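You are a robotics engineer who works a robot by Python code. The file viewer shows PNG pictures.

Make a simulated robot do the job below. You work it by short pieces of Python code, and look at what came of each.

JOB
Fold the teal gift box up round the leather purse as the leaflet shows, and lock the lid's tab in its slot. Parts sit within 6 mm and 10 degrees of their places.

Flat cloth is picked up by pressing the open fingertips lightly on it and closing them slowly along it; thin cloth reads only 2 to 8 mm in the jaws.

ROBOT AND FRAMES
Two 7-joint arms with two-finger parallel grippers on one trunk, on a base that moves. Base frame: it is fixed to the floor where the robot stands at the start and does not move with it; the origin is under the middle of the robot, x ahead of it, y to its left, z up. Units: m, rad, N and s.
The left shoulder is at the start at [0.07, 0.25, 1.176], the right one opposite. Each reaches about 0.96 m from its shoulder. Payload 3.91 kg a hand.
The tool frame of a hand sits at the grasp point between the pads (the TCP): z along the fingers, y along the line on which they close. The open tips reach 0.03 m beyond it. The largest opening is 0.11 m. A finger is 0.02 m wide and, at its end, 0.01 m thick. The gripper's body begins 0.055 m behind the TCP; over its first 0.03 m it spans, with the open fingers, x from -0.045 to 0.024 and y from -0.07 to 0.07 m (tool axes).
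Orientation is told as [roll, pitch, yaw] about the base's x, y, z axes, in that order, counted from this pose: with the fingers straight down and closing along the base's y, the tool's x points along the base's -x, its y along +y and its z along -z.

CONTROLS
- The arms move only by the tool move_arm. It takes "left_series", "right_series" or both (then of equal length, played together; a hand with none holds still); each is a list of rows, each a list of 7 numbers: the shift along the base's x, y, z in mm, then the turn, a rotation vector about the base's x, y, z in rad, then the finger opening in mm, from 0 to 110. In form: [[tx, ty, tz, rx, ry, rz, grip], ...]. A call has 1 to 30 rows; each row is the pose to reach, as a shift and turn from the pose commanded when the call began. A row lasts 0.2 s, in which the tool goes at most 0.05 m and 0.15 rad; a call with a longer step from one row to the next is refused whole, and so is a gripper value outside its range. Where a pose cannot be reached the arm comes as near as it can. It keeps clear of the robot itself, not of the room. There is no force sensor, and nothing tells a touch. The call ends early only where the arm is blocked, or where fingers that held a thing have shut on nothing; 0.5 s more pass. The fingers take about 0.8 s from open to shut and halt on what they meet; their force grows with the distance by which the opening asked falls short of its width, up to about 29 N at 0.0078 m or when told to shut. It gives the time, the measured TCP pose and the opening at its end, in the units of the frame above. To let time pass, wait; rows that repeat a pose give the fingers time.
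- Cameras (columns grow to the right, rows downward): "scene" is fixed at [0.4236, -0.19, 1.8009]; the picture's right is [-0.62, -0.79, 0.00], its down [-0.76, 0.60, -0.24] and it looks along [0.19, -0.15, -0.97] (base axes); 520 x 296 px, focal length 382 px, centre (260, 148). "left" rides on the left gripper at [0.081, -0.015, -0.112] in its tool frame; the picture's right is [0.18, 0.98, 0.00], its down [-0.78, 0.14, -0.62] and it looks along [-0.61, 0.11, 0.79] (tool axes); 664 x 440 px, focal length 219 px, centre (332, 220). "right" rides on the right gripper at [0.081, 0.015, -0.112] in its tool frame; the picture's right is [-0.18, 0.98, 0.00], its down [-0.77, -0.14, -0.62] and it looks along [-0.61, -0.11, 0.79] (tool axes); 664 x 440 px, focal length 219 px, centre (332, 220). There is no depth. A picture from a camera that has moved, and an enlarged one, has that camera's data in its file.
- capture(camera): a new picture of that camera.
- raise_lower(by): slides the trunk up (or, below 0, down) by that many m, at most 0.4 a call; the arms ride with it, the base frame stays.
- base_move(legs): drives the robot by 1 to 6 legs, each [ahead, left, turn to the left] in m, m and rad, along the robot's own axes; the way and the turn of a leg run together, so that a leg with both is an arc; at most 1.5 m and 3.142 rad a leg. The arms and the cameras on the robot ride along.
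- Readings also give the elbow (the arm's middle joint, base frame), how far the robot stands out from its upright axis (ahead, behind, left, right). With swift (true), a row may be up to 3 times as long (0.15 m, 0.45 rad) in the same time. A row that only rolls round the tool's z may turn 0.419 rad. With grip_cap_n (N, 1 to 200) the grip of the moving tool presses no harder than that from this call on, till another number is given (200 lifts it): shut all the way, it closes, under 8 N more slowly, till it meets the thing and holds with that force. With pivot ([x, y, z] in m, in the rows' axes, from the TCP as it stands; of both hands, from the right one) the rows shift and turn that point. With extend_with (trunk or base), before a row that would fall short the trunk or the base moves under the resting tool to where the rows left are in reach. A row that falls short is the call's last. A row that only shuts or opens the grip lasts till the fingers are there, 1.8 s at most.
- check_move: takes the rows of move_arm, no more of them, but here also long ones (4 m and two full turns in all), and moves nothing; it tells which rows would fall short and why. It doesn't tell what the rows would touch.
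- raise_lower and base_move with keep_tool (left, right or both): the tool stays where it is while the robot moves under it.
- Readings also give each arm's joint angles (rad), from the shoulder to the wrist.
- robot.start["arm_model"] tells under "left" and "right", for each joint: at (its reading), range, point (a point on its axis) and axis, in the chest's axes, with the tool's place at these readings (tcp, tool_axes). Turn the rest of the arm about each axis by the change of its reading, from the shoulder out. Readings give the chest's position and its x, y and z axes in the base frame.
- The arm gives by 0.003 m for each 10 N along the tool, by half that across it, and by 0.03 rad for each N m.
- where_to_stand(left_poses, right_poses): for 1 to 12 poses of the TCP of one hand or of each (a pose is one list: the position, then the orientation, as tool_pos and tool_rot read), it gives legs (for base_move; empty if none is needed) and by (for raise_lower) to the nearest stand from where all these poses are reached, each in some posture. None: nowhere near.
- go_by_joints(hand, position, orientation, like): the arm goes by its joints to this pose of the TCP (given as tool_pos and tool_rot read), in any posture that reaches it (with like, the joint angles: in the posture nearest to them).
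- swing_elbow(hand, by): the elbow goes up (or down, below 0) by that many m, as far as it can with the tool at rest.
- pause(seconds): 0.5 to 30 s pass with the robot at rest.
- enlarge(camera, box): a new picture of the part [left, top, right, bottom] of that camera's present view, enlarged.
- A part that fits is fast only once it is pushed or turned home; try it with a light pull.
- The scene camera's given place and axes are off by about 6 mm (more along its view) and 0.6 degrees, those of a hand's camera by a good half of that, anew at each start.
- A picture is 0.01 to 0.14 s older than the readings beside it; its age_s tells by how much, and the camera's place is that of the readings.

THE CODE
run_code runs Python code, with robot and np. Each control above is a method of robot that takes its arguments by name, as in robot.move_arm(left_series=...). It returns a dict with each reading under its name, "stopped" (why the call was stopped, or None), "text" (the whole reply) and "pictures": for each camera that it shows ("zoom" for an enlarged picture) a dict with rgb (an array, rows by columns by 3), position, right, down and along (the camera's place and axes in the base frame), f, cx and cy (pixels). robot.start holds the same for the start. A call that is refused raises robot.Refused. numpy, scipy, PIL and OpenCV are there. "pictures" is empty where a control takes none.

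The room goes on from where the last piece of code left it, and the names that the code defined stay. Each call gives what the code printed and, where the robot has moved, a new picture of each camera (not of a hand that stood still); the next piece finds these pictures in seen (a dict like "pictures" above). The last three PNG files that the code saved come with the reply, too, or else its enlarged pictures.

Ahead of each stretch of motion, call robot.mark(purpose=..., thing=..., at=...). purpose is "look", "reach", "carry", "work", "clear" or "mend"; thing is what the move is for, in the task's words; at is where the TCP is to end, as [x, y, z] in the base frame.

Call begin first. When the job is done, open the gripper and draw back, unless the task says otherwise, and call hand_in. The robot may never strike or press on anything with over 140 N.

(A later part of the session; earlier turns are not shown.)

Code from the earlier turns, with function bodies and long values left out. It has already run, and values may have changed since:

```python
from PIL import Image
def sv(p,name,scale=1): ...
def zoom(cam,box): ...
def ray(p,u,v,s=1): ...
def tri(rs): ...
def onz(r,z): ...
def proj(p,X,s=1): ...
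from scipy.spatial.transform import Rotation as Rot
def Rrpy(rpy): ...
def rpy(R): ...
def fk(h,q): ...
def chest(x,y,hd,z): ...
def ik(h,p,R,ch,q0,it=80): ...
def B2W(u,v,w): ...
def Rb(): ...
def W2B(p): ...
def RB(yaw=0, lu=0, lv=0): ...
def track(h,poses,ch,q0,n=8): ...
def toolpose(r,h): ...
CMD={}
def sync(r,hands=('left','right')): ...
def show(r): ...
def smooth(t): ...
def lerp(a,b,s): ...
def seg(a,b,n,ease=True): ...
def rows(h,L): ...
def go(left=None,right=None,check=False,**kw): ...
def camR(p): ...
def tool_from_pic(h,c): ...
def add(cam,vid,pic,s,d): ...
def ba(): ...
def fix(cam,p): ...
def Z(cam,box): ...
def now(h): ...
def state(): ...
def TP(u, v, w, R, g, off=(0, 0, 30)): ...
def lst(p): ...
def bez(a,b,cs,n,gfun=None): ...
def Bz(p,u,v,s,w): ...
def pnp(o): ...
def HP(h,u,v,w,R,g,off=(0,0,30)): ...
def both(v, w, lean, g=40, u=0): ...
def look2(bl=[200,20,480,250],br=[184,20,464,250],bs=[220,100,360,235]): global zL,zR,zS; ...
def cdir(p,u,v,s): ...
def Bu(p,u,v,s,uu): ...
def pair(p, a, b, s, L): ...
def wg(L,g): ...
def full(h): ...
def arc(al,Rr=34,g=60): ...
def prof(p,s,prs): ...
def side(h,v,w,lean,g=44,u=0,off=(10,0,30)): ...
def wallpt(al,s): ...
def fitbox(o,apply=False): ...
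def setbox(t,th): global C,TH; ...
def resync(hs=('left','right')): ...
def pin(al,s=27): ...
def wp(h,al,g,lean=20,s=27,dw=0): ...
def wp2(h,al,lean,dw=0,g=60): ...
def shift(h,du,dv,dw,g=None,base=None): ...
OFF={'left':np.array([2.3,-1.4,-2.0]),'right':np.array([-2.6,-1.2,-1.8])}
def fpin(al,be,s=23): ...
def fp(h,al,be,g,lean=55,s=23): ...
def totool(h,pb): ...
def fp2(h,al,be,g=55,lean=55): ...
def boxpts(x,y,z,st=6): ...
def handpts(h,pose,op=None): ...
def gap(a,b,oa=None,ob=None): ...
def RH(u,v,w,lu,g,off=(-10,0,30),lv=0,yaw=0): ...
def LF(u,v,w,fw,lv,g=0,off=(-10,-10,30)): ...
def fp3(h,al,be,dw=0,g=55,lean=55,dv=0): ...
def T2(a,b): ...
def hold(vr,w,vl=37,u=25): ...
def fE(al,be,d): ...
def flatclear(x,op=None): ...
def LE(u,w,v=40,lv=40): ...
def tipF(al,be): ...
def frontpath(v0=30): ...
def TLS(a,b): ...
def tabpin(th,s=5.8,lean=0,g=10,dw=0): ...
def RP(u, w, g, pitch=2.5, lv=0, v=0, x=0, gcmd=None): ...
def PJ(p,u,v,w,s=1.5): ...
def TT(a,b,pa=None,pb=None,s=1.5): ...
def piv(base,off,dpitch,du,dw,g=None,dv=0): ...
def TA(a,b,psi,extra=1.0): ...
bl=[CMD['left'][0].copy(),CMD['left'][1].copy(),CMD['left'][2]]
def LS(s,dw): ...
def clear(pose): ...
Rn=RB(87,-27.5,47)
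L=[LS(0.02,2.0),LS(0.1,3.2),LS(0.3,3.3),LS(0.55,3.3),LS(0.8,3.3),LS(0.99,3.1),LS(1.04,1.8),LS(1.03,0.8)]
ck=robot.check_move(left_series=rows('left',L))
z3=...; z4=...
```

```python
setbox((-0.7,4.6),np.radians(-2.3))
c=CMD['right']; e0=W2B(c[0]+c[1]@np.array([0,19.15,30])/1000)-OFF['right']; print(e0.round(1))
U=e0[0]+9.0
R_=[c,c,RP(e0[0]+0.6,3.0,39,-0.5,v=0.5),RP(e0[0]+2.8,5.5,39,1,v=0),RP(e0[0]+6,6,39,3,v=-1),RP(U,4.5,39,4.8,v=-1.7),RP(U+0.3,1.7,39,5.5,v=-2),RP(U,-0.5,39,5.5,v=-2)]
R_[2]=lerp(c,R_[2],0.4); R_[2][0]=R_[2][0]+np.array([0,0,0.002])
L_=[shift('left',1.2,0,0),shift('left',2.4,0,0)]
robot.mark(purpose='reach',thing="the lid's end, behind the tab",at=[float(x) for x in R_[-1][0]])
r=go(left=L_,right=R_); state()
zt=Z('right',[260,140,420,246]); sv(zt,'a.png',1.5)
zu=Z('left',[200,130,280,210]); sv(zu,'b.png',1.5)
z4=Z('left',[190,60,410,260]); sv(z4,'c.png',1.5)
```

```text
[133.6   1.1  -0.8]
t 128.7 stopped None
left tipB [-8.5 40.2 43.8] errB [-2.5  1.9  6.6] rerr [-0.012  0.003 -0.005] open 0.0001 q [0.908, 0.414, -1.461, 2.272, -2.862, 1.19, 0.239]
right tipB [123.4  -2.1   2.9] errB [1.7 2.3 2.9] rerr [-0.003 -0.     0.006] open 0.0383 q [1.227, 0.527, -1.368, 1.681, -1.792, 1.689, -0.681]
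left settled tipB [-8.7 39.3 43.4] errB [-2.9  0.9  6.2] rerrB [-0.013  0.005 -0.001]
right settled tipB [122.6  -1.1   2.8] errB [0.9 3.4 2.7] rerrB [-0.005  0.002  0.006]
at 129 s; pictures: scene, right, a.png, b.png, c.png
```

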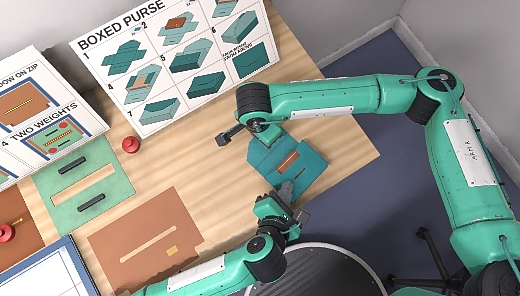

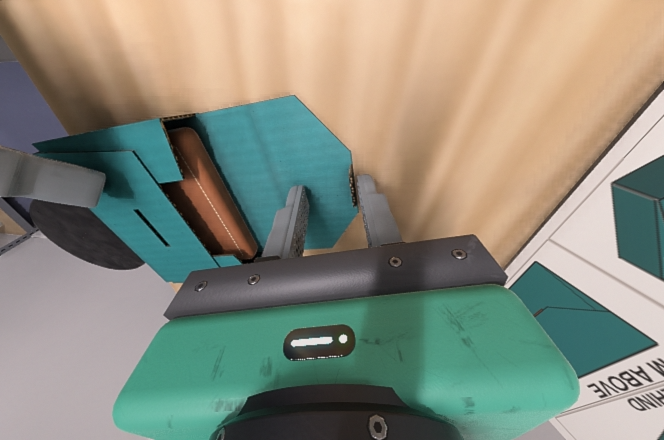

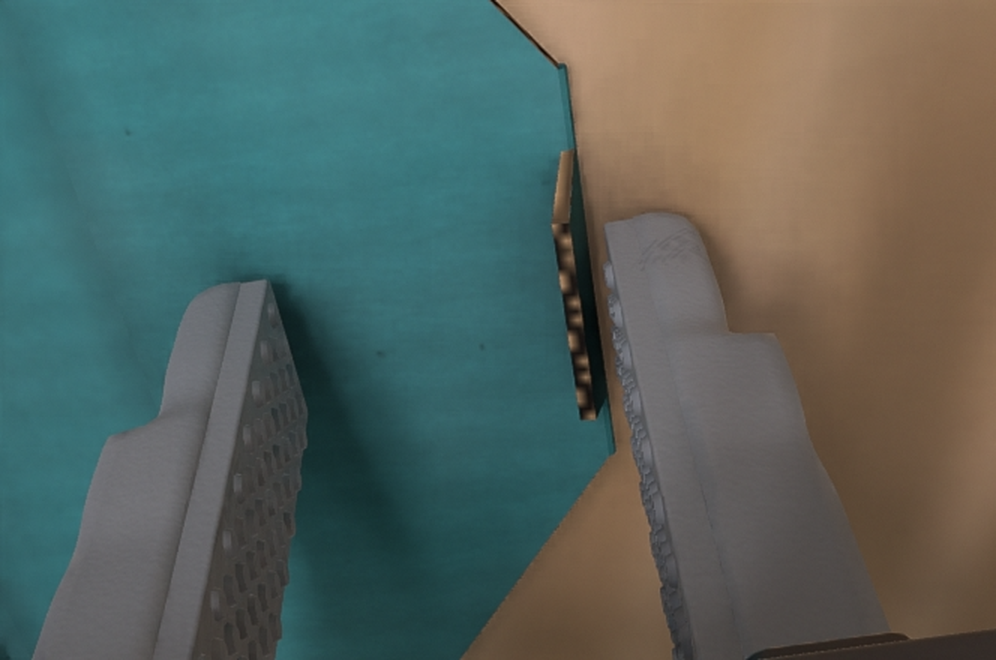

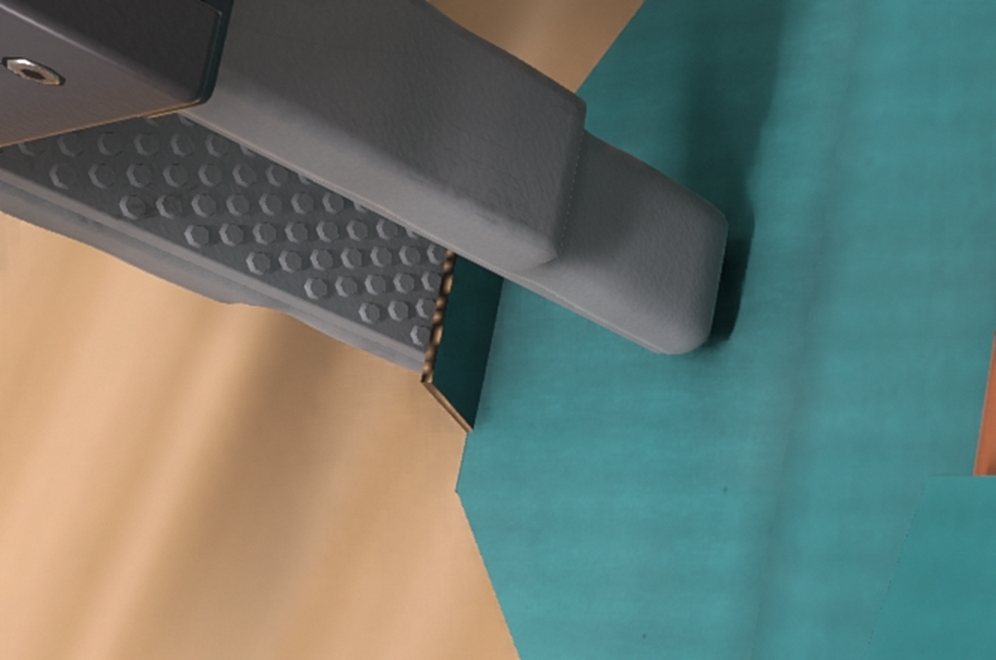

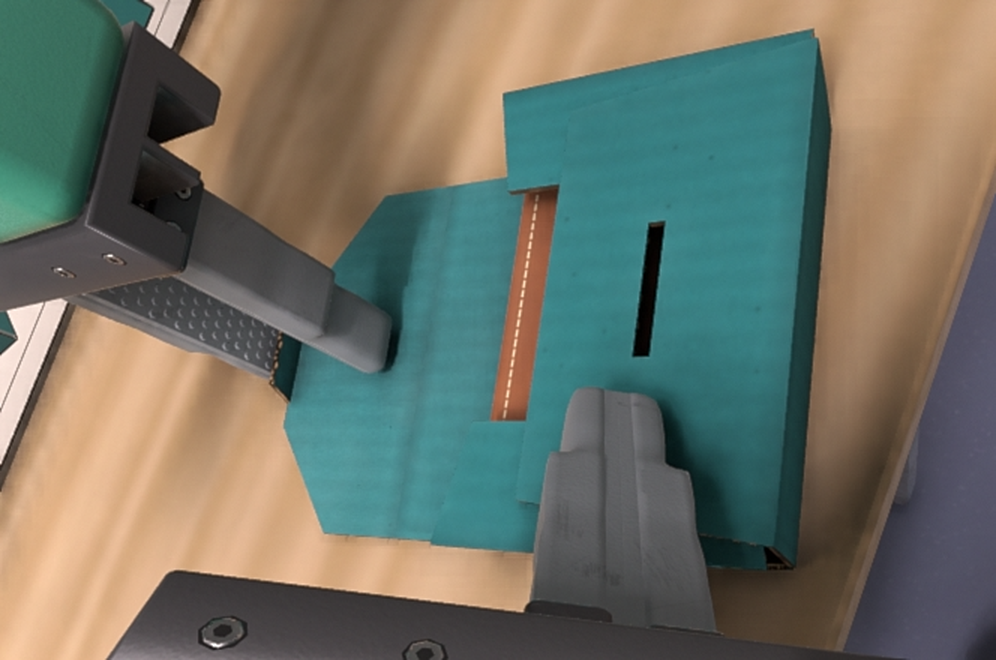

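```python
a,_=TT((430,382),(552,224)); b,_=TT((474,431),(559,153)); c,_=TT((457,491),(558,65)); d,_=TT((421,381),(569,222))
print(a,b,c,d,np.degrees(np.arctan2(a[2]-b[2],a[0]-b[0])))
print(Bz(zt,605,222,1.5,0.3),Bz(zt,584,222,1.5,1.5),Bz(zt,567,64,1.5,2),Bz(zt,615,452,1.5,2))
for nm,px,w in (('slot R back',(648,222),34.8),('slot R front',(665,221),34.8),('slot L back',(632,357),34.8),('slot L front',(649,357),34.8),('lid shoulder R',(387,196),1.9),('lid shoulder L',(325,533),1.9)):
    print(nm,Bz(z4,*px,1.5,w))
def chain(t1,t2,d=57.4,o=0.0):
    a=np.radians(t1); f=np.radians(t1+t2)
    return np.array([46.3+35.8*np.cos(a)+d*np.cos(f)+o*np.sin(f),0.93+35.8*np.sin(a)+d*np.sin(f)-o*np.cos(f)])
test=[]
for t1,t2,d,pit,lv in ((0,20,57.4,0,0),(0,45,57.4,0,0),(25,65,45,0,28),(50,65,45,-2,28),(75,68,45,-2,28),(88,76,45,-2,28),(90,90,45,-2,28)):
    q=chain(t1,t2,d,0.93); P_=RP(q[0],q[1],26,pit,lv,v=-8,x=-10); test.append(P_)
    print(t1,t2,q.round(1),gap(CMD['left'],P_,0,26))
print(robot.check_move(right_series=rows('right',test))['text'])
```

```text
[137.7  13.   11.4] [138.6  16.6   1.4] [139.8  26.2   1.2] [139.5  12.8  11.3] 95.14276455788428
[142.7   8.5   0.3] [140.4   9.4   1.5] [140.8  28.4   2. ] [140.4 -23.5   2. ]
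slot R back [ -8.5 -19.   34.8]
slot R front [-13.2 -18.7  34.8]
slot L back [-8.6 17.8 34.8]
slot L front [-13.1  18.   34.8]
lid shoulder R [111.  -65.4   1.9]
lid shoulder L [111.1  62.6   1.9]
0 20 [136.4  19.7] (66.5, [50.0, 24.0, 141.0])
0 45 [123.3  40.9] (61.5, [37.0, 24.0, 137.0])
25 65 [79.7 61.1] (53.7, [42.0, 7.0, 69.0])
50 65 [51.1 69.5] (39.8, [14.0, 7.0, 77.0])
75 68 [20.2 63.3] (33.7, [-7.0, 7.0, 71.0])
88 76 [ 4.5 50. ] (26.6, [3.0, 7.0, 58.0])
90 90 [ 1.3 37.7] (24.6, [-0.0, 7.0, 46.0])
every row is in reach
at 129 s; pictures: scene
```

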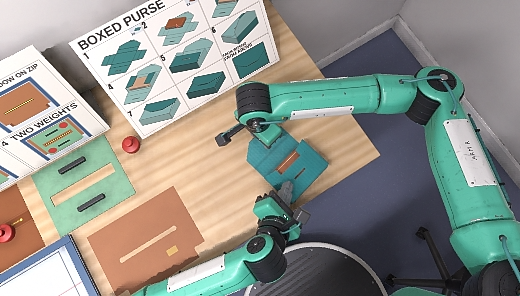

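```python
tgt=shift('right',-0.8,0,0.2,26)
robot.mark(purpose='work',thing="the lid and back wall",at=[float(x) for x in tgt[0]])
r=go(right=[tgt],grip_cap_n=2); state()
zt=Z('right',[260,140,420,246]); sv(zt,'a.png',1.5)
z4=Z('left',[190,60,410,260]); sv(z4,'c.png',1.5)
```

```text
t 129.7 stopped None
left tipB [-8.9 40.3 43.9] errB [-3.   2.   6.6] rerr [-0.015  0.003 -0.003] open 0.0001 q [0.908, 0.414, -1.461, 2.274, -2.862, 1.19, 0.239]
right tipB [122.9  -3.1   2.8] errB [1.9 1.3 2.6] rerr [-0.001 -0.002  0.004] open 0.0299 q [1.225, 0.529, -1.368, 1.682, -1.794, 1.686, -0.679]
left settled tipB [-9.4 39.2 43.4] errB [-3.5  0.9  6.2] rerrB [-0.013  0.006 -0.002]
right settled tipB [122.2  -1.7   2.5] errB [1.3 2.7 2.2] rerrB [-0.003 -0.001  0.004]
at 130 s; pictures: scene, right, a.png, c.png
```

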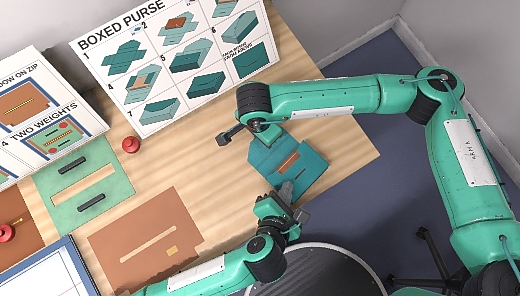

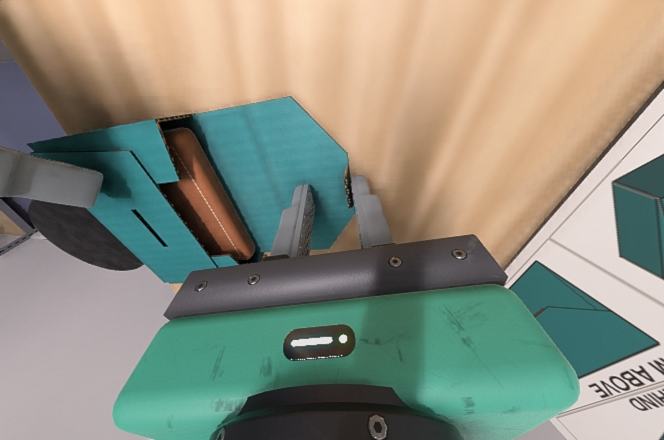

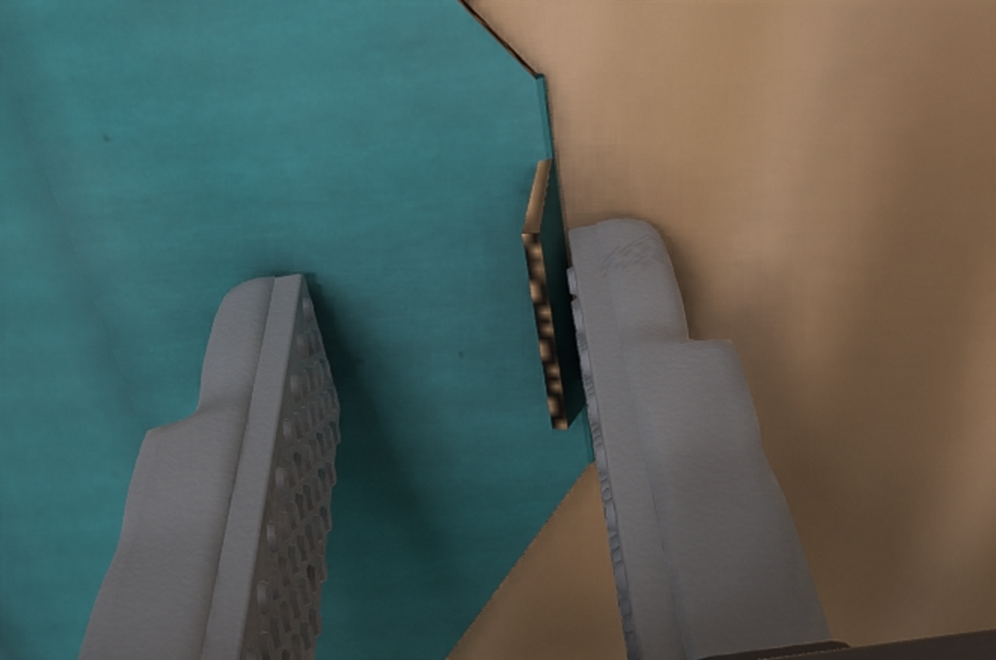

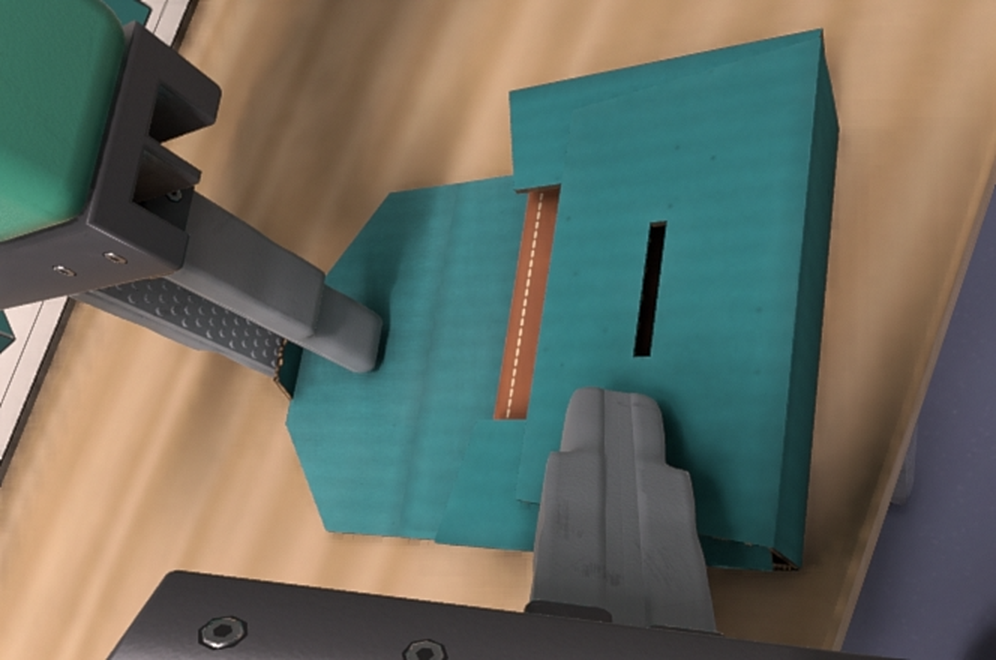

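```python
b4=[CMD['right'][0].copy(),CMD['right'][1].copy(),CMD['right'][2]]
L=[]
for t in (1.5,4.5,9,15,22,29,35,40,44,46):
    a=np.radians(t); s=t/46
    L.append(piv(b4,(0,15,30),-4.5*s,-57.4*(1-np.cos(a))+2.0*s*s,57.4*np.sin(a)-0.8*s,g=22))
robot.mark(purpose='work',thing="the lid and back wall",at=[float(x) for x in L[-1][0]])
r=go(right=L); state()
zt=Z('right',[260,140,420,246]); sv(zt,'a.png',1.5)
z4=Z('left',[190,60,410,260]); sv(z4,'c.png',1.5)
```

```text
t 132.0 stopped None
left tipB [-10.9  40.4  43.4] errB [-4.9  2.1  6.2] rerr [-0.012  0.006 -0.005] open 0.0001 q [0.908, 0.414, -1.461, 2.274, -2.859, 1.19, 0.239]
right tipB [107.8  -2.9  42.7] errB [2.5 1.6 3.1] rerr [-0.005 -0.    -0.   ] open 0.0264 q [1.262, 0.579, -1.337, 1.817, -1.799, 1.703, -0.6]
left settled tipB [-10.5  40.6  43.4] errB [-4.5  2.3  6.2] rerrB [-0.014  0.009 -0.003]
right settled tipB [107.1  -2.7  44.1] errB [1.8 1.8 4.5] rerrB [-0.008  0.001 -0.   ]
at 132 s; pictures: scene, right, a.png, c.png
```

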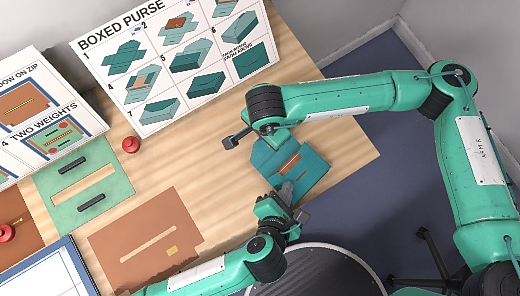

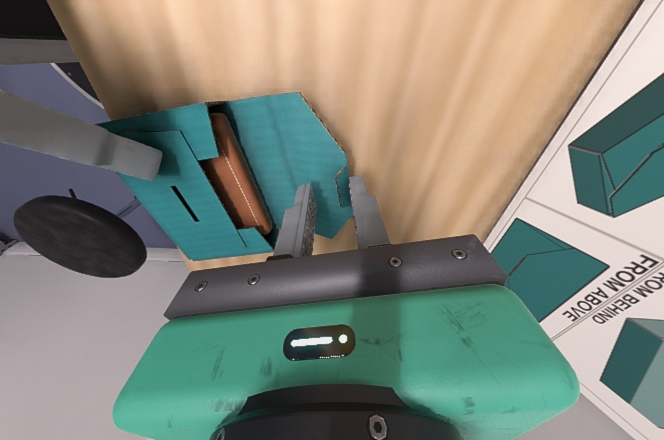

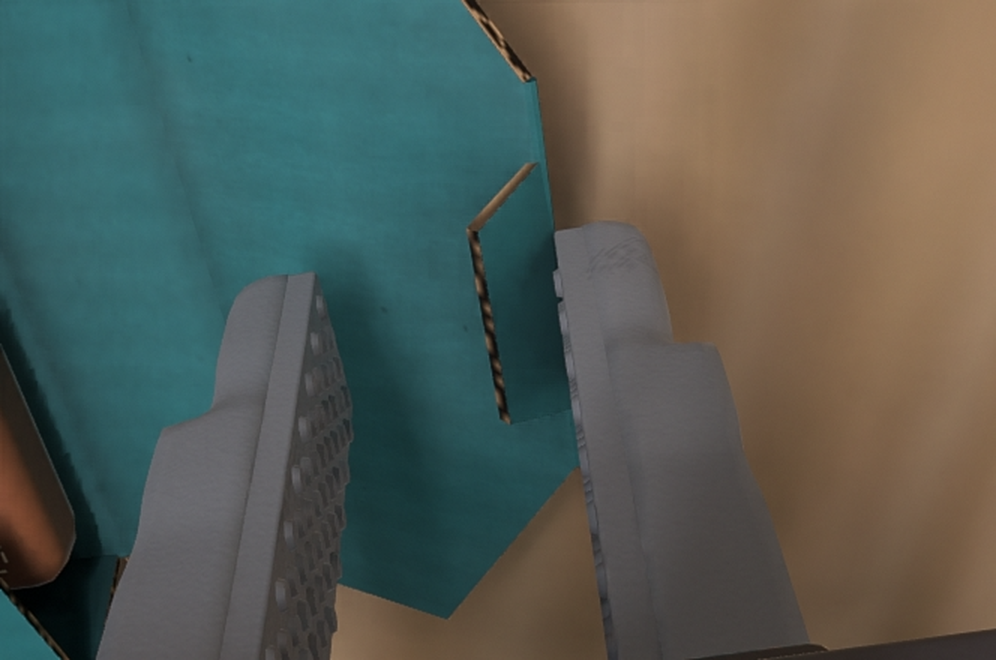

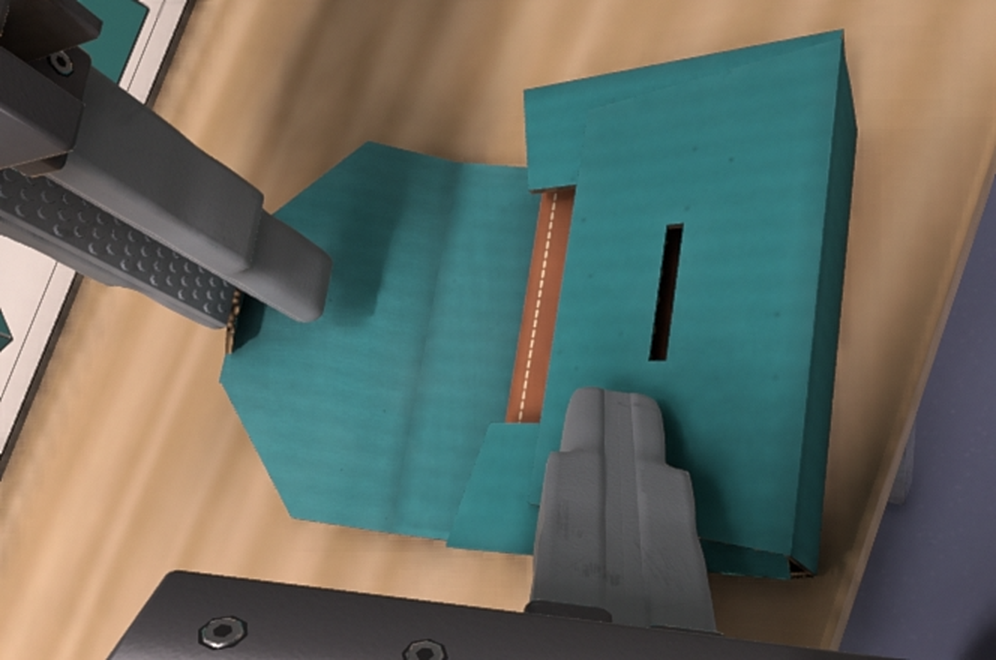

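```python
z1=Z('right',[325,150,385,210]); sv(z1,'a.png',1.5)
z2=Z('left',[198,140,238,180]); sv(z2,'b.png',1.5)
print('lid corner',TT((220,381),(536,77),z4,zt),'tab tip',TT((228,352),(471,230),z4,zt),'pad corner',TT((226,327),(555,232),z4,zt),'shoulder R',TT((368,141),(447,618),z4,zt))
for nm,px,w in (('slot R back',(666,224),34.8),('slot R front',(683,223),34.8),('slot L back',(649,361),34.8),('slot L front',(666,361),34.8),('sideR back out',(524,90),32.5),('sideL back out',(445,546),32.5),('front R',(843,29),34.5),('front L',(790,556),34.5),('front R base',(857,128),0.5),('front L base',(818,575),0.5)):
    print(nm,Bz(z4,*px,1.5,w))
p,R=now('right')
for off in ((10,13.2,30),(-10,13.2,30)):
    print(off,W2B(p+R@np.array(off)/1000).round(1), W2B(CMD['right'][0]+CMD['right'][1]@np.array(off)/1000).round(1))
```

```text
lid corner (array([122. ,  24.6,  42.4]), array([0.3, 0.3])) tab tip (array([112.6,  15.4,  50.4]), array([2.9, 2.9])) pad corner (array([121.5,   7.4,  44.8]), array([0.1, 0.1])) shoulder R (array([ 95. , -64.4,  28.9]), array([0.3, 0.3]))
slot R back [-15.4 -16.5  34.8]
slot R front [-19.9 -16.3  34.8]
slot L back [-15.1  20.4  34.8]
slot L front [-19.5  20.5  34.8]
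sideR back out [ 34.7 -67.5  32.5]
sideL back out [37.6 69.3 32.5]
front R [-55.4 -63.8  34.5]
front L [-52.5  66.6  34.5]
front R base [-57.  -62.9   0.5]
front L base [-55.   66.    0.5]
(10, 13.2, 30) [120.3   7.1  43.8] [118.6   5.6  39.4]
(-10, 13.2, 30) [120.2 -12.9  44. ] [118.4 -14.4  39.4]
at 132 s; pictures: a.png, b.png
```

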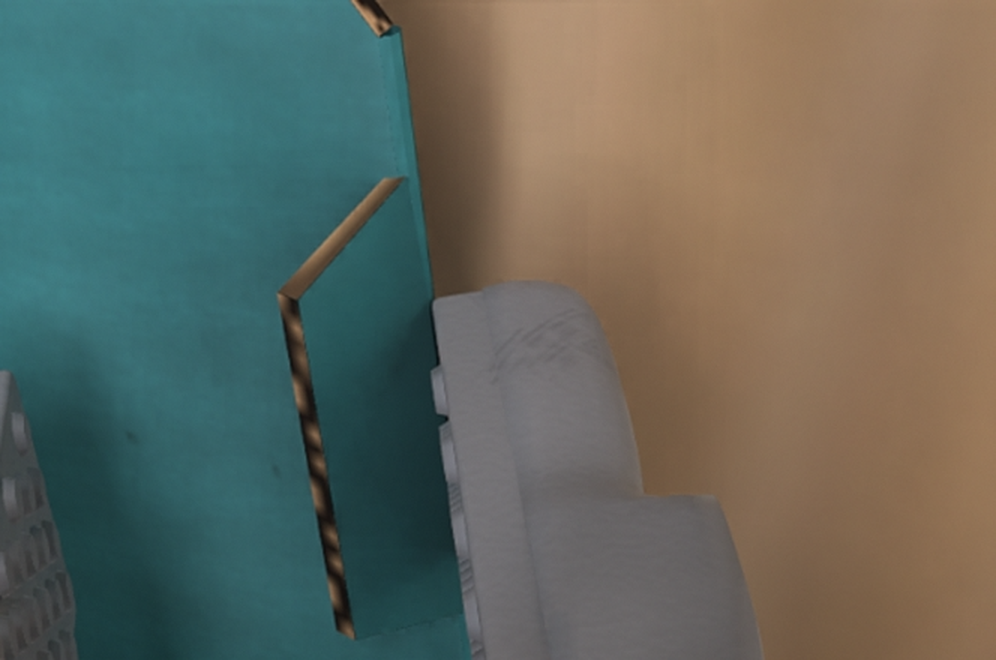

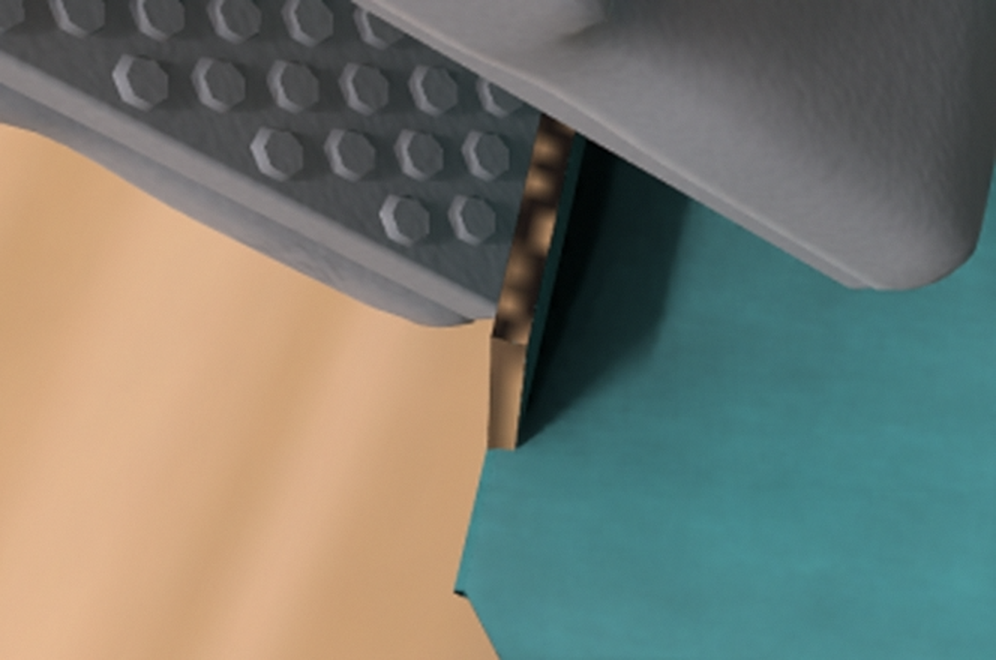

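```python
from scipy.optimize import least_squares
def model(x):
    cu,cv,th,t1,t2,sl=x[:6]
    a=np.radians(t1); cr=np.array([46.3+35.8*np.cos(a),0.93+35.8*np.sin(a)])
    sh=chain(t1,t2,29,0); en=chain(t1,t2,57.4,0)
    M={'crR':(cr[0],-63.6,cr[1]),'crL':(cr[0],63.6,cr[1]),'shR':(sh[0],-63.6,sh[1]),'shL':(sh[0],63.6,sh[1]),'enR':(en[0],-25.8,en[1]),'enL':(en[0],25.8,en[1]),
       'fbR':(-47.2,-63.8,0.7),'fbL':(-47.2,63.8,0.7),'sRb':(sl+2.2,-18.4,34.8),'sRf':(sl-2.2,-18.4,34.8),'sLb':(sl+2.2,18.4,34.8),'sLf':(sl-2.2,18.4,34.8),'bbL':(46.3,63.8,1),'bbR':(46.3,-63.8,1)}
    c,s=np.cos(np.radians(th)),np.sin(np.radians(th))
    return {k:np.array([cu+c*p[0]-s*p[1],cv+s*p[0]+c*p[1],p[2]]) for k,p in M.items()}
def fitchain(obs,x0):
    f=lambda x:np.concatenate([PJf(p,*model(x)[k])-np.array(px) for p,k,px in obs]+[1e-2*(np.array(x)-np.array(x0))])
    s=least_squares(f,x0); print('fit',s.x.round(1)); print([(k,(PJf(p,*model(s.x)[k])-np.array(px)).round(0).tolist()) for p,k,px in obs]); return s.x
def PJf(p,u,v,w,s=1.5):
    X=B2W(u,v,w)-np.array(p['position']); z=X@np.array(p['along'])
    return np.array([p['cx']+p['f']*(X@np.array(p['right']))/z,p['cy']+p['f']*(X@np.array(p['down']))/z])*s
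obs=[(z4,'shR',(368,141)),(z4,'crR',(447,162)),(z4,'enL',(220,381)),(z4,'shL',(291,517)),(z4,'fbR',(857,128)),(z4,'fbL',(818,575)),(z4,'sRb',(666,224)),(z4,'sRf',(683,223)),(z4,'sLb',(649,361)),(z4,'sLf',(666,361)),(zt,'enL',(531,78)),(zt,'shR',(447,618))]
xf=fitchain(obs,[-8,2,-1,15,20,-9])
```

```text
fit [-8.3  1.5 -0.9 23.8  5.2 -9.1]
[('shR', [-2.0, -0.0]), ('crR', [7.0, -4.0]), ('enL', [-1.0, 2.0]), ('shL', [-1.0, 0.0]), ('fbR', [-2.0, 4.0]), ('fbL', [-2.0, -0.0]), ('sRb', [0.0, -1.0]), ('sRf', [0.0, -2.0]), ('sLb', [-0.0, -1.0]), ('sLf', [-0.0, -2.0]), ('enL', [-1.0, 0.0]), ('shR', [-0.0, -2.0])]
at 132 s; pictures: none, as the robot has not moved
```

```python
def RQ(u,w,v,g,pitch,lv,yaw,x,gcmd=None):
    # free-state place of a lower corner of the rear pad
    R=RB(-90.5+yaw,pitch,-lv); p=TP(u-1.8,v-2.2,w-2.4,R,g,(x,g/2,30))
    if gcmd is not None: p[2]=gcmd
    return p
L=[]
for ang,rad,lv,yw,pit in ((27.3,92.3,1,2.5,1),(29,92.6,4,5,1),(31.5,92.8,9,6,1),(34.5,92.8,15,6,1),(38,92.8,21,5,0.5),(41.5,92.8,26,3,0),(45,92.8,28,0.5,0),(48.5,92.8,28,-1.5,0),(51,92.8,28,-2,0)):
    a=np.radians(ang); L.append(RQ(38+rad*np.cos(a),0.93+rad*np.sin(a),7.8,26.4,pit,lv,yw,10,22))
print(np.round(rows('right',L)[0],3))
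ck=robot.check_move(right_series=rows('right',L)); print(ck['text'])
robot.mark(purpose='work',thing="the lid and back wall",at=[float(x) for x in L[-1][0]])
r=go(right=L); state()
zt=Z('right',[200,80,440,260]); sv(zt,'a.png',1.5)
z4=Z('left',[190,60,410,260]); sv(z4,'c.png',1.5)
```

```text
[ 0.191 -1.03   1.317  0.018  0.002  0.043 22.   ]
every row is in reach
t 134.4 stopped None
left tipB [-10.4  40.5  43.3] errB [-4.4  2.1  6.1] rerr [-0.014  0.005 -0.005] open 0.0001 q [0.908, 0.415, -1.461, 2.272, -2.859, 1.187, 0.237]
right tipB [82.6 -1.1 68.4] errB [1.6 1.6 2.2] rerr [-0.    -0.002  0.004] open 0.023 q [1.098, 0.787, -1.119, 1.888, -1.506, 1.421, -0.759]
left settled tipB [-10.   40.7  43.3] errB [-4.1  2.4  6.1] rerrB [-0.014  0.008 -0.003]
right settled tipB [80.5 -1.  70. ] errB [-0.4  1.8  3.8] rerrB [-0.002  0.001  0.004]
at 134 s; pictures: scene, right, a.png, c.png
```

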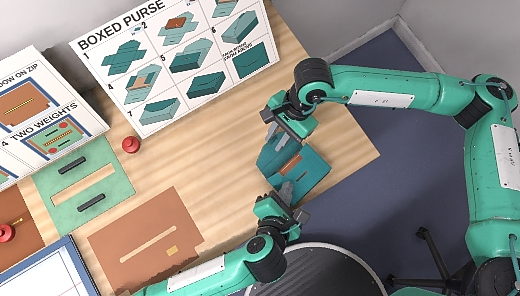

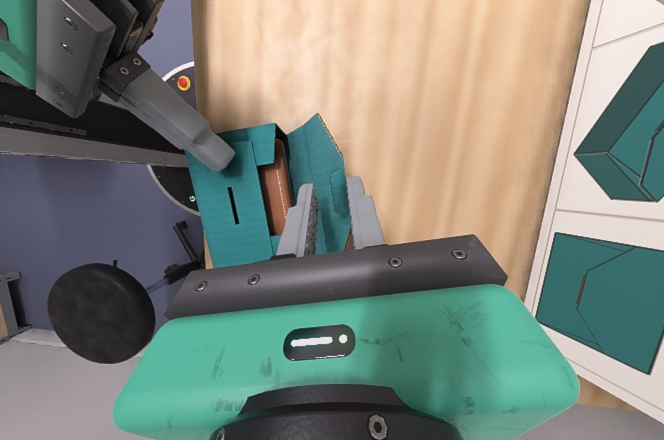

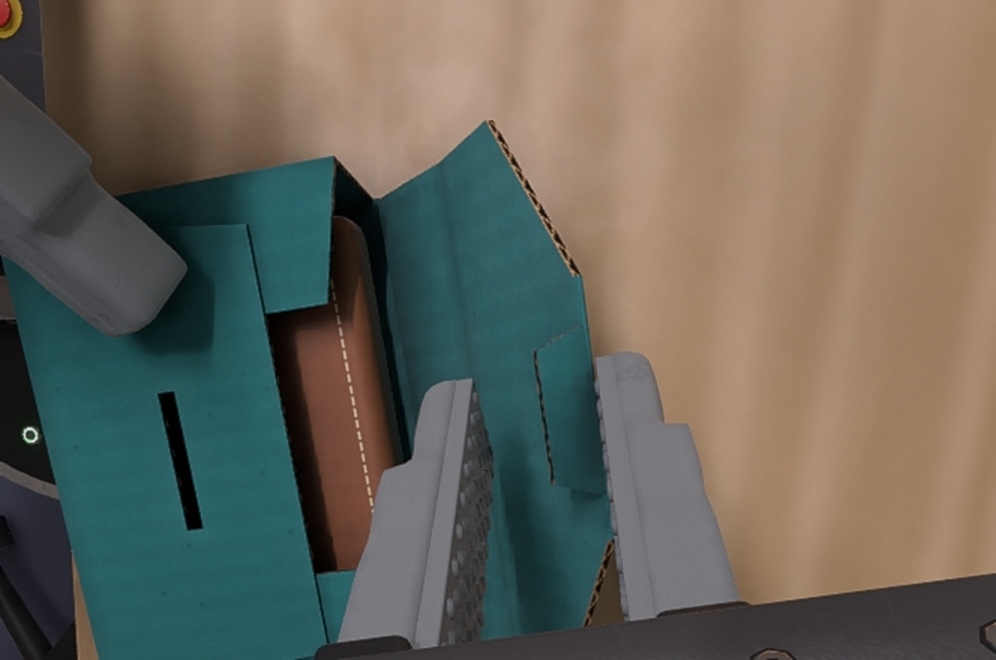

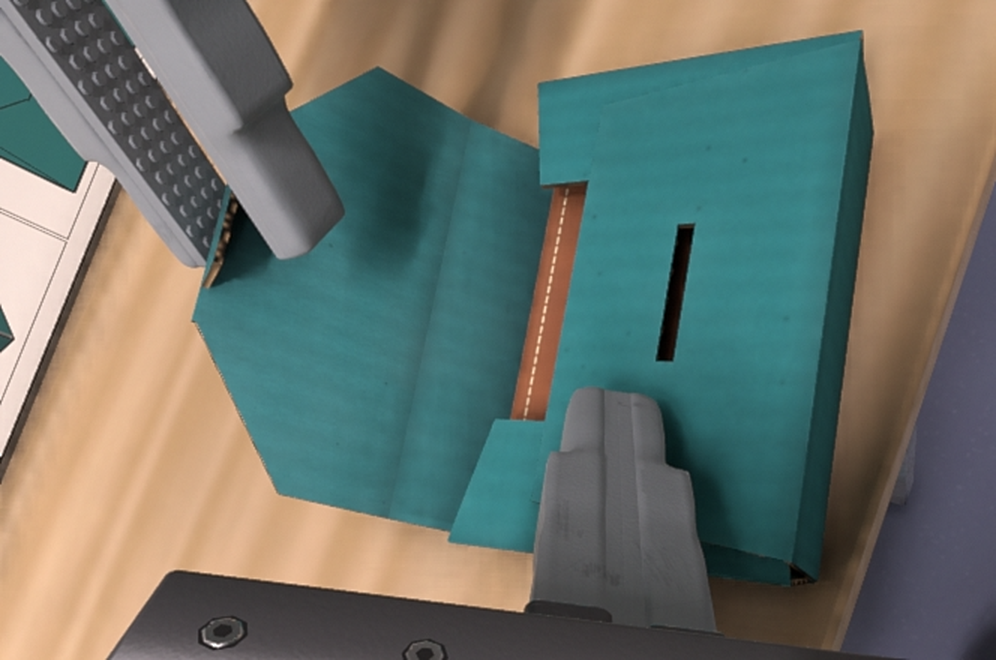

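```python
obs=[(z4,'shR',(378,67)),(z4,'crR',(469,120)),(z4,'enL',(192,320)),(z4,'shL',(277,492)),(z4,'fbR',(874,130)),(z4,'fbL',(819,580)),(z4,'sRb',(678,225)),(z4,'sRf',(695,224)),(z4,'sLb',(656,361)),(z4,'sLf',(673,361)),(zt,'enL',(576,275)),(zt,'shL',(489,121)),(zt,'enR',(611,540)),(zt,'crL',(440,163)),(zt,'bbL',(377,199)),(zt,'sLf',(158,394)),(zt,'sLb',(174,392)),(zt,'sRf',(187,531)),(zt,'sRb',(203,528))]
xf=fitchain(obs,[-10,2,-2,45,10,-9])
for nm,px,w in (('sideR back out',(537,84),32.5),('sideL back out',(448,541),32.5)):
    print(nm,Bz(z4,*px,1.5,w))
print(Bz(zt,335,156,1.5,32.5))
setbox(xf[:2],np.radians(xf[2]))
for nm,px,w in (('sideR back out',(537,84),32.5),('sideL back out',(448,541),32.5)):
    print(nm,Bz(z4,*px,1.5,w))
p,R=now('right')
for off in ((10,11.5,30),(-10,11.5,30)):
    print(off,W2B(p+R@np.array(off)/1000).round(1), W2B(CMD['right'][0]+CMD['right'][1]@np.array(off)/1000).round(1))
p,R=now('left')
for off in ((-10,-10,30),(-10,10,30),(10,-10,30),(10,10,30)):
    q=W2B(p+R@np.array(off)/1000); print(off,q.round(1),PJ(zt,*q))
from PIL import ImageDraw
im=Image.open('a.png'); dr=ImageDraw.Draw(im)
for t2,col in ((90,'red'),(80,'yellow'),(70,'lime')):
    pts=[(chain(90,t2,0)[0],63.6,chain(90,t2,0)[1]),(chain(90,t2,29)[0],63.6,chain(90,t2,29)[1]),(chain(90,t2)[0],25.8,chain(90,t2)[1]),(chain(90,t2)[0],-25.8,chain(90,t2)[1])]
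    dr.line([tuple(PJ(zt,*q)) for q in pts],fill=col)
im.save('a.png')
```

```text
fit [-10.2   2.   -2.8  48.9   7.5  -9.7]
[('shR', [0.0, 2.0]), ('crR', [1.0, 1.0]), ('enL', [2.0, 2.0]), ('shL', [2.0, 3.0]), ('fbR', [-3.0, 6.0]), ('fbL', [-3.0, 3.0]), ('sRb', [2.0, -1.0]), ('sRf', [2.0, -1.0]), ('sLb', [1.0, 1.0]), ('sLf', [2.0, 1.0]), ('enL', [-0.0, 3.0]), ('shL', [-3.0, 2.0]), ('enR', [0.0, -3.0]), ('crL', [-0.0, 2.0]), ('bbL', [3.0, 3.0]), ('sLf', [2.0, 1.0]), ('sLb', [1.0, 0.0]), ('sRf', [3.0, 0.0]), ('sRb', [2.0, 1.0])]
sideR back out [ 31.  -68.5  32.5]
sideL back out [37.3 68.  32.5]
[38.3 68.5 32.5]
sideR back out [ 44.6 -68.4  32.5]
sideL back out [44.3 68.2 32.5]
(10, 11.5, 30) [102.2  10.4  74.4] [102.8   8.7  70.7]
(-10, 11.5, 30) [102.3  -7.3  65.1] [102.8  -9.   61.3]
(-10, -10, 30) [10.3 46.  41.8] [202.6 269.2]
(-10, 10, 30) [-7.1 45.2 32. ] [160.  288.3]
(10, -10, 30) [ 3.8 32.  54.5] [161.5 328.8]
(10, 10, 30) [-13.6  31.2  44.7] [119.3 345.2]
at 134 s; pictures: a.png
```

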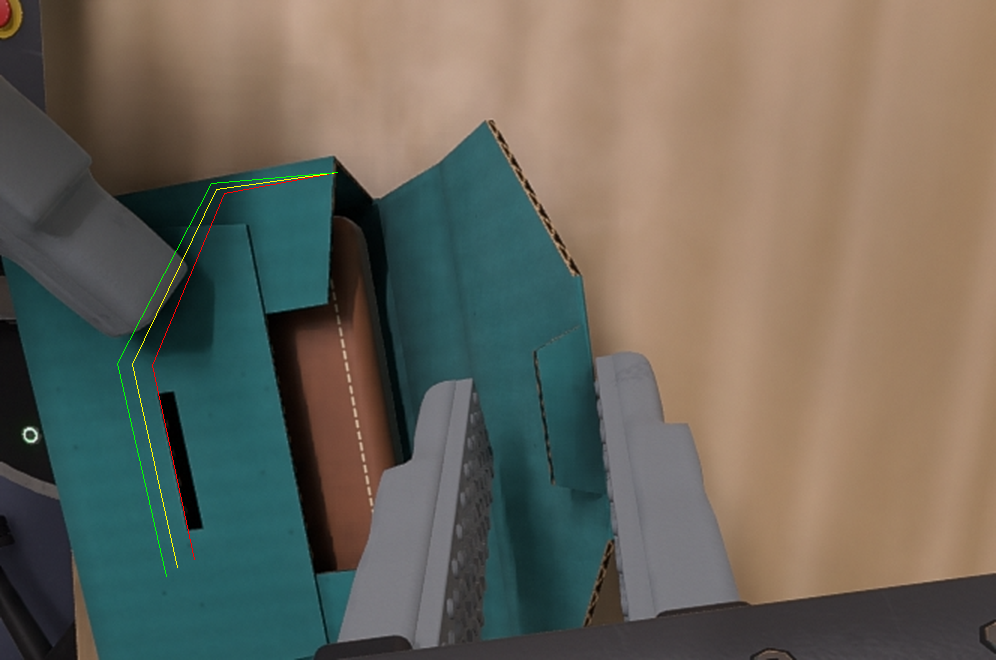

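```python
FO=np.array([-0.8,1.8,2.6])
def RC(u,w,v=-7.2,g=28,pitch=-1,lv=28,yaw=0):
    return TP(*(np.array([u,v,w])-FO),RB(-90.5+yaw,pitch,-lv),g,(-10,g/2,30))
L=[]
for (t1,t2),g,pit,yw in zip(((51.5,8),(57,9),(64,11),(71,13),(77,16)),(23,26,28,28,28),(0,0,0,0,-.3),(0.5,0,0,0,0)):
    q=chain(t1,t2,57.4,0.93); L.append(RC(q[0],q[1]-10.8,g=g,pitch=pit,yaw=yw))
for t1,t2 in ((82.5,22),(87,30),(90,39),(90.5,48),(90.5,53),(90,56)):
    q=chain(t1,t2,46.4,0.6); L.append(RC(*q))
print(np.round(rows('right',L),2)[:,[0,1,2,6]].tolist()); print(gap(CMD['left'],L[-1],0,28))
ck=robot.check_move(right_series=rows('right',L)); print(ck['text'])
robot.mark(purpose='work',thing="the back wall and lid",at=[float(x) for x in L[-1][0]])
r=go(right=L,grip_cap_n=20); state()
zt=Z('right',[220,80,460,260]); sv(zt,'a.png',1.5)
z4=Z('left',[220,40,440,260]); sv(z4,'c.png',1.5)
```

```text
[[-4.18, -0.25, 3.0, 23.0], [-14.1, -0.99, 8.13, 26.0], [-27.29, -2.11, 13.43, 28.0], [-40.12, -3.21, 16.89, 28.0], [-52.83, -4.29, 18.23, 28.0], [-65.51, -5.37, 17.17, 28.0], [-77.76, -6.42, 13.97, 28.0], [-87.8, -7.27, 8.84, 28.0], [-93.71, -7.78, 3.6, 28.0], [-96.29, -8.0, 0.49, 28.0], [-97.16, -8.07, -1.15, 28.0]]
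(30.5, [9.0, 9.0, 70.0])
every row is in reach
t 137.1 stopped None
left tipB [-0.1 38.8 43.6] errB [-2.7  2.3  6.4] rerr [-0.012  0.003 -0.003] open 0.0001 q [0.908, 0.415, -1.461, 2.272, -2.861, 1.187, 0.237]
right tipB [-3.7  0.3 68.4] errB [1.3 0.4 3.3] rerr [-0.002 -0.001  0.003] open 0.0293 q [1.007, 0.965, -1.1, 2.208, -1.562, 1.335, -0.616]
left settled tipB [-0.9 39.  42.6] errB [-3.4  2.5  5.4] rerrB [-0.013  0.006 -0.002]
right settled tipB [-3.4  1.9 68.4] errB [1.6 2.1 3.3] rerrB [-0.003  0.002  0.002]
at 137 s; pictures: scene, right, a.png, c.png
```

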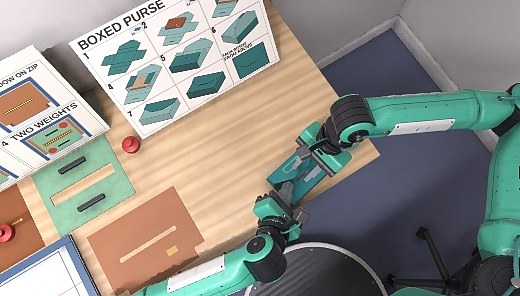

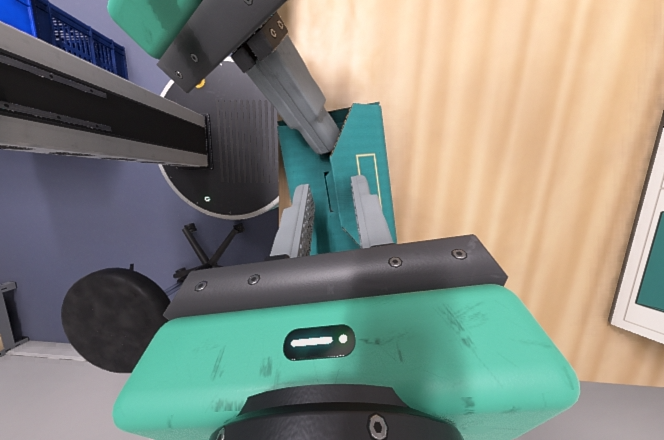

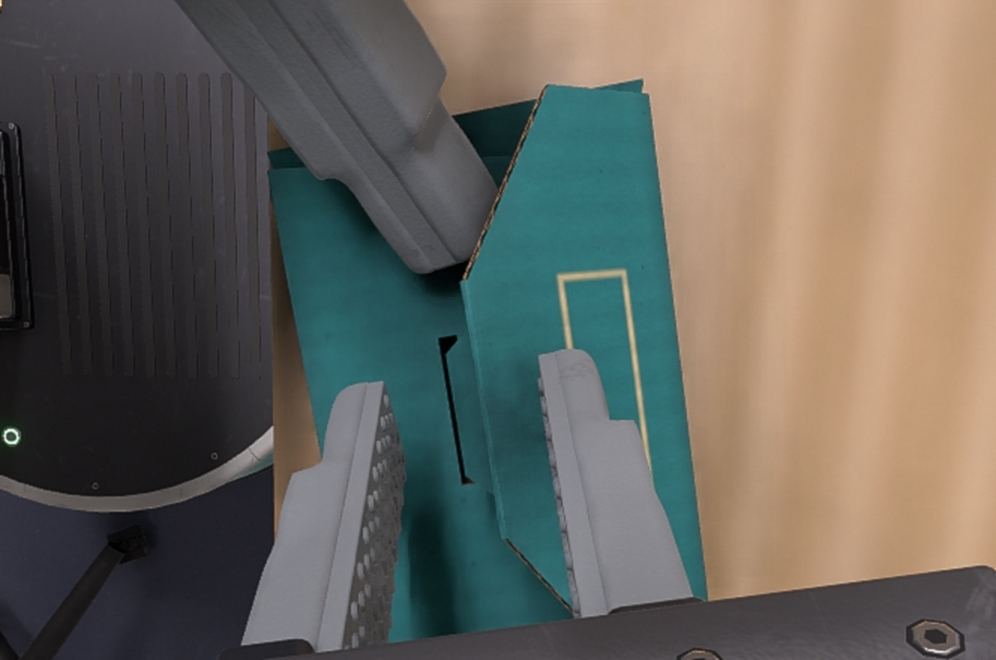

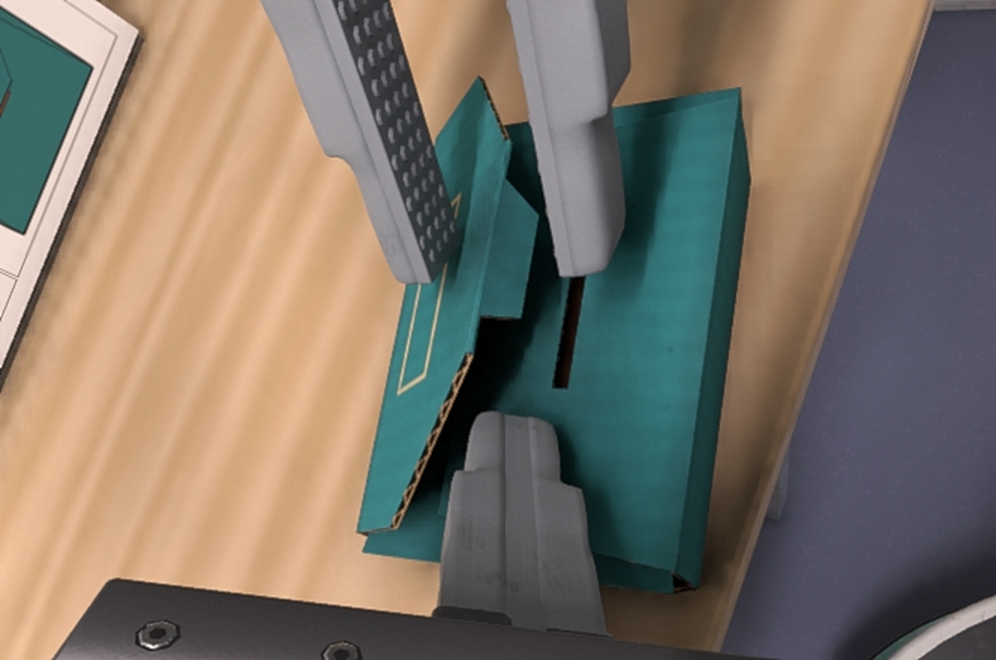

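```python
obs=[(z4,'shR',(481,77)),(z4,'enR',(508,139)),(z4,'enL',(471,353)),(z4,'shL',(395,528)),(z4,'crL',(360,534)),(z4,'fbR',(751,180)),(z4,'fbL',(698,586)),(z4,'sLb',(552,389)),(z4,'sLf',(568,389)),(zt,'enL',(464,279)),(zt,'shL',(545,85)),(zt,'enR',(505,539)),(zt,'crL',(646,93)),(zt,'sLf',(438,338)),(zt,'sLb',(456,335)),(zt,'sRf',(462,484))]
xf=fitchain(obs,[0,0,0,90,55,-9.7])
print('tab tip L',TT((521,318),(446,356),z4,zt),'tab tip R',TT((539,215),(465,480),z4,zt),'root R',TT((505,181),(492,493),z4,zt))
print('side L',Bz(zt,642,79,1.5,32.5),Bz(z4,361,552,1.5,32.5),Bz(zt,269,152,1.5,32.5))
p,R=now('right')
for off in ((10,14.6,30),(-10,14.6,30)):
    print(off,W2B(p+R@np.array(off)/1000).round(1), W2B(CMD['right'][0]+CMD['right'][1]@np.array(off)/1000).round(1))
print('pad corner +x',TT((431,283),(539,356),z4,zt))
print(chain(*xf[3:5]),chain(*xf[3:5],46.4,0.93))
```

```text
fit [ 0.2  0.8 -0.1 92.8 49.2 -8.7]
[('shR', [-3.0, 2.0]), ('enR', [-2.0, 4.0]), ('enL', [-3.0, 0.0]), ('shL', [-4.0, 0.0]), ('crL', [-3.0, 0.0]), ('fbR', [-1.0, 3.0]), ('fbL', [1.0, 5.0]), ('sLb', [-2.0, 0.0]), ('sLf', [-2.0, 1.0]), ('enL', [-2.0, 5.0]), ('shL', [-1.0, 5.0]), ('enR', [-2.0, -1.0]), ('crL', [-5.0, 4.0]), ('sLf', [-1.0, 1.0]), ('sLb', [-1.0, 1.0]), ('sRf', [-0.0, 2.0])]
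tab tip L (array([-6.9, 13.6, 62.4]), array([0.2, 0.2])) tab tip R (array([ -7.2, -13. ,  62.2]), array([0.1, 0.1])) root R (array([ -1.4, -15.6,  71.3]), array([0.1, 0.1]))
side L [46.3 69.3 32.5] [45.1 68.9 32.5] [-43.5  69.8  32.5]
(10, 14.6, 30) [11.1 10.7 73.2] [ 9.6  8.7 70. ]
(-10, 14.6, 30) [11.2 -7.  63.9] [ 9.6 -9.  60.6]
pad corner +x (array([12.1, 10. , 73. ]), array([0.4, 0.4]))
[-0.6507 72.0568] [ 8.586  66.0112]
at 137 s; pictures: none, as the robot has not moved
```

```python
q0=chain(92.8,49.2,42.6,0)
b5=[CMD['right'][0].copy(),CMD['right'][1].copy(),CMD['right'][2]]
def LD(t1,beta,du=0,dw=0):
    q=chain(t1,180-beta-t1,42.6,0)-q0
    return shift('right',q[0]+du,0,q[1]+dw,base=b5)
L=[LD(91.3,35.5,.2),LD(87.5,31.5,.5),LD(83.5,26.5,.8,-.2),LD(82,21,.8,-.3),LD(83,16.5,.6,-.4),LD(85,13.5,.5,-.4),LD(85.7,12.5,.5,-.4)]
print(np.round(rows('right',L),2)[:,[0,1,2,6]].tolist())
robot.mark(purpose='work',thing="the lid's tab, to its slot",at=[float(x) for x in L[-1][0]])
r=go(right=L); state()
zt=Z('right',[270,120,410,240]); sv(zt,'a.png',1.5)
z4=Z('left',[280,90,400,210]); sv(z4,'c.png',1.5)
```

```text
[[0.02, 0.0, -1.46, 28.0], [1.05, 0.09, -3.96, 28.0], [2.04, 0.17, -7.61, 28.0], [1.33, 0.11, -11.57, 28.0], [-0.56, -0.05, -14.75, 28.0], [-2.48, -0.21, -16.78, 28.0], [-3.08, -0.26, -17.46, 28.0]]
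t 138.9 stopped None
left tipB [-0.8 37.5 44.1] errB [-3.2  1.   7. ] rerr [-0.007  0.006 -0.007] open 0.0001 q [0.909, 0.414, -1.463, 2.269, -2.854, 1.189, 0.234]
right tipB [-2.2  0.5 57.2] errB [5.2 0.5 9.5] rerr [ 0.004 -0.024 -0.001] open 0.0283 q [0.977, 0.974, -1.108, 2.217, -1.606, 1.3, -0.628]
left settled tipB [-2.2 39.4 42.2] errB [-4.7  2.8  5.2] rerrB [-0.005  0.007 -0.005]
right settled tipB [-5.1  2.5 55.9] errB [2.4 2.5 8.2] rerrB [ 0.002 -0.023 -0.   ]
at 139 s; pictures: scene, right, a.png, c.png
```

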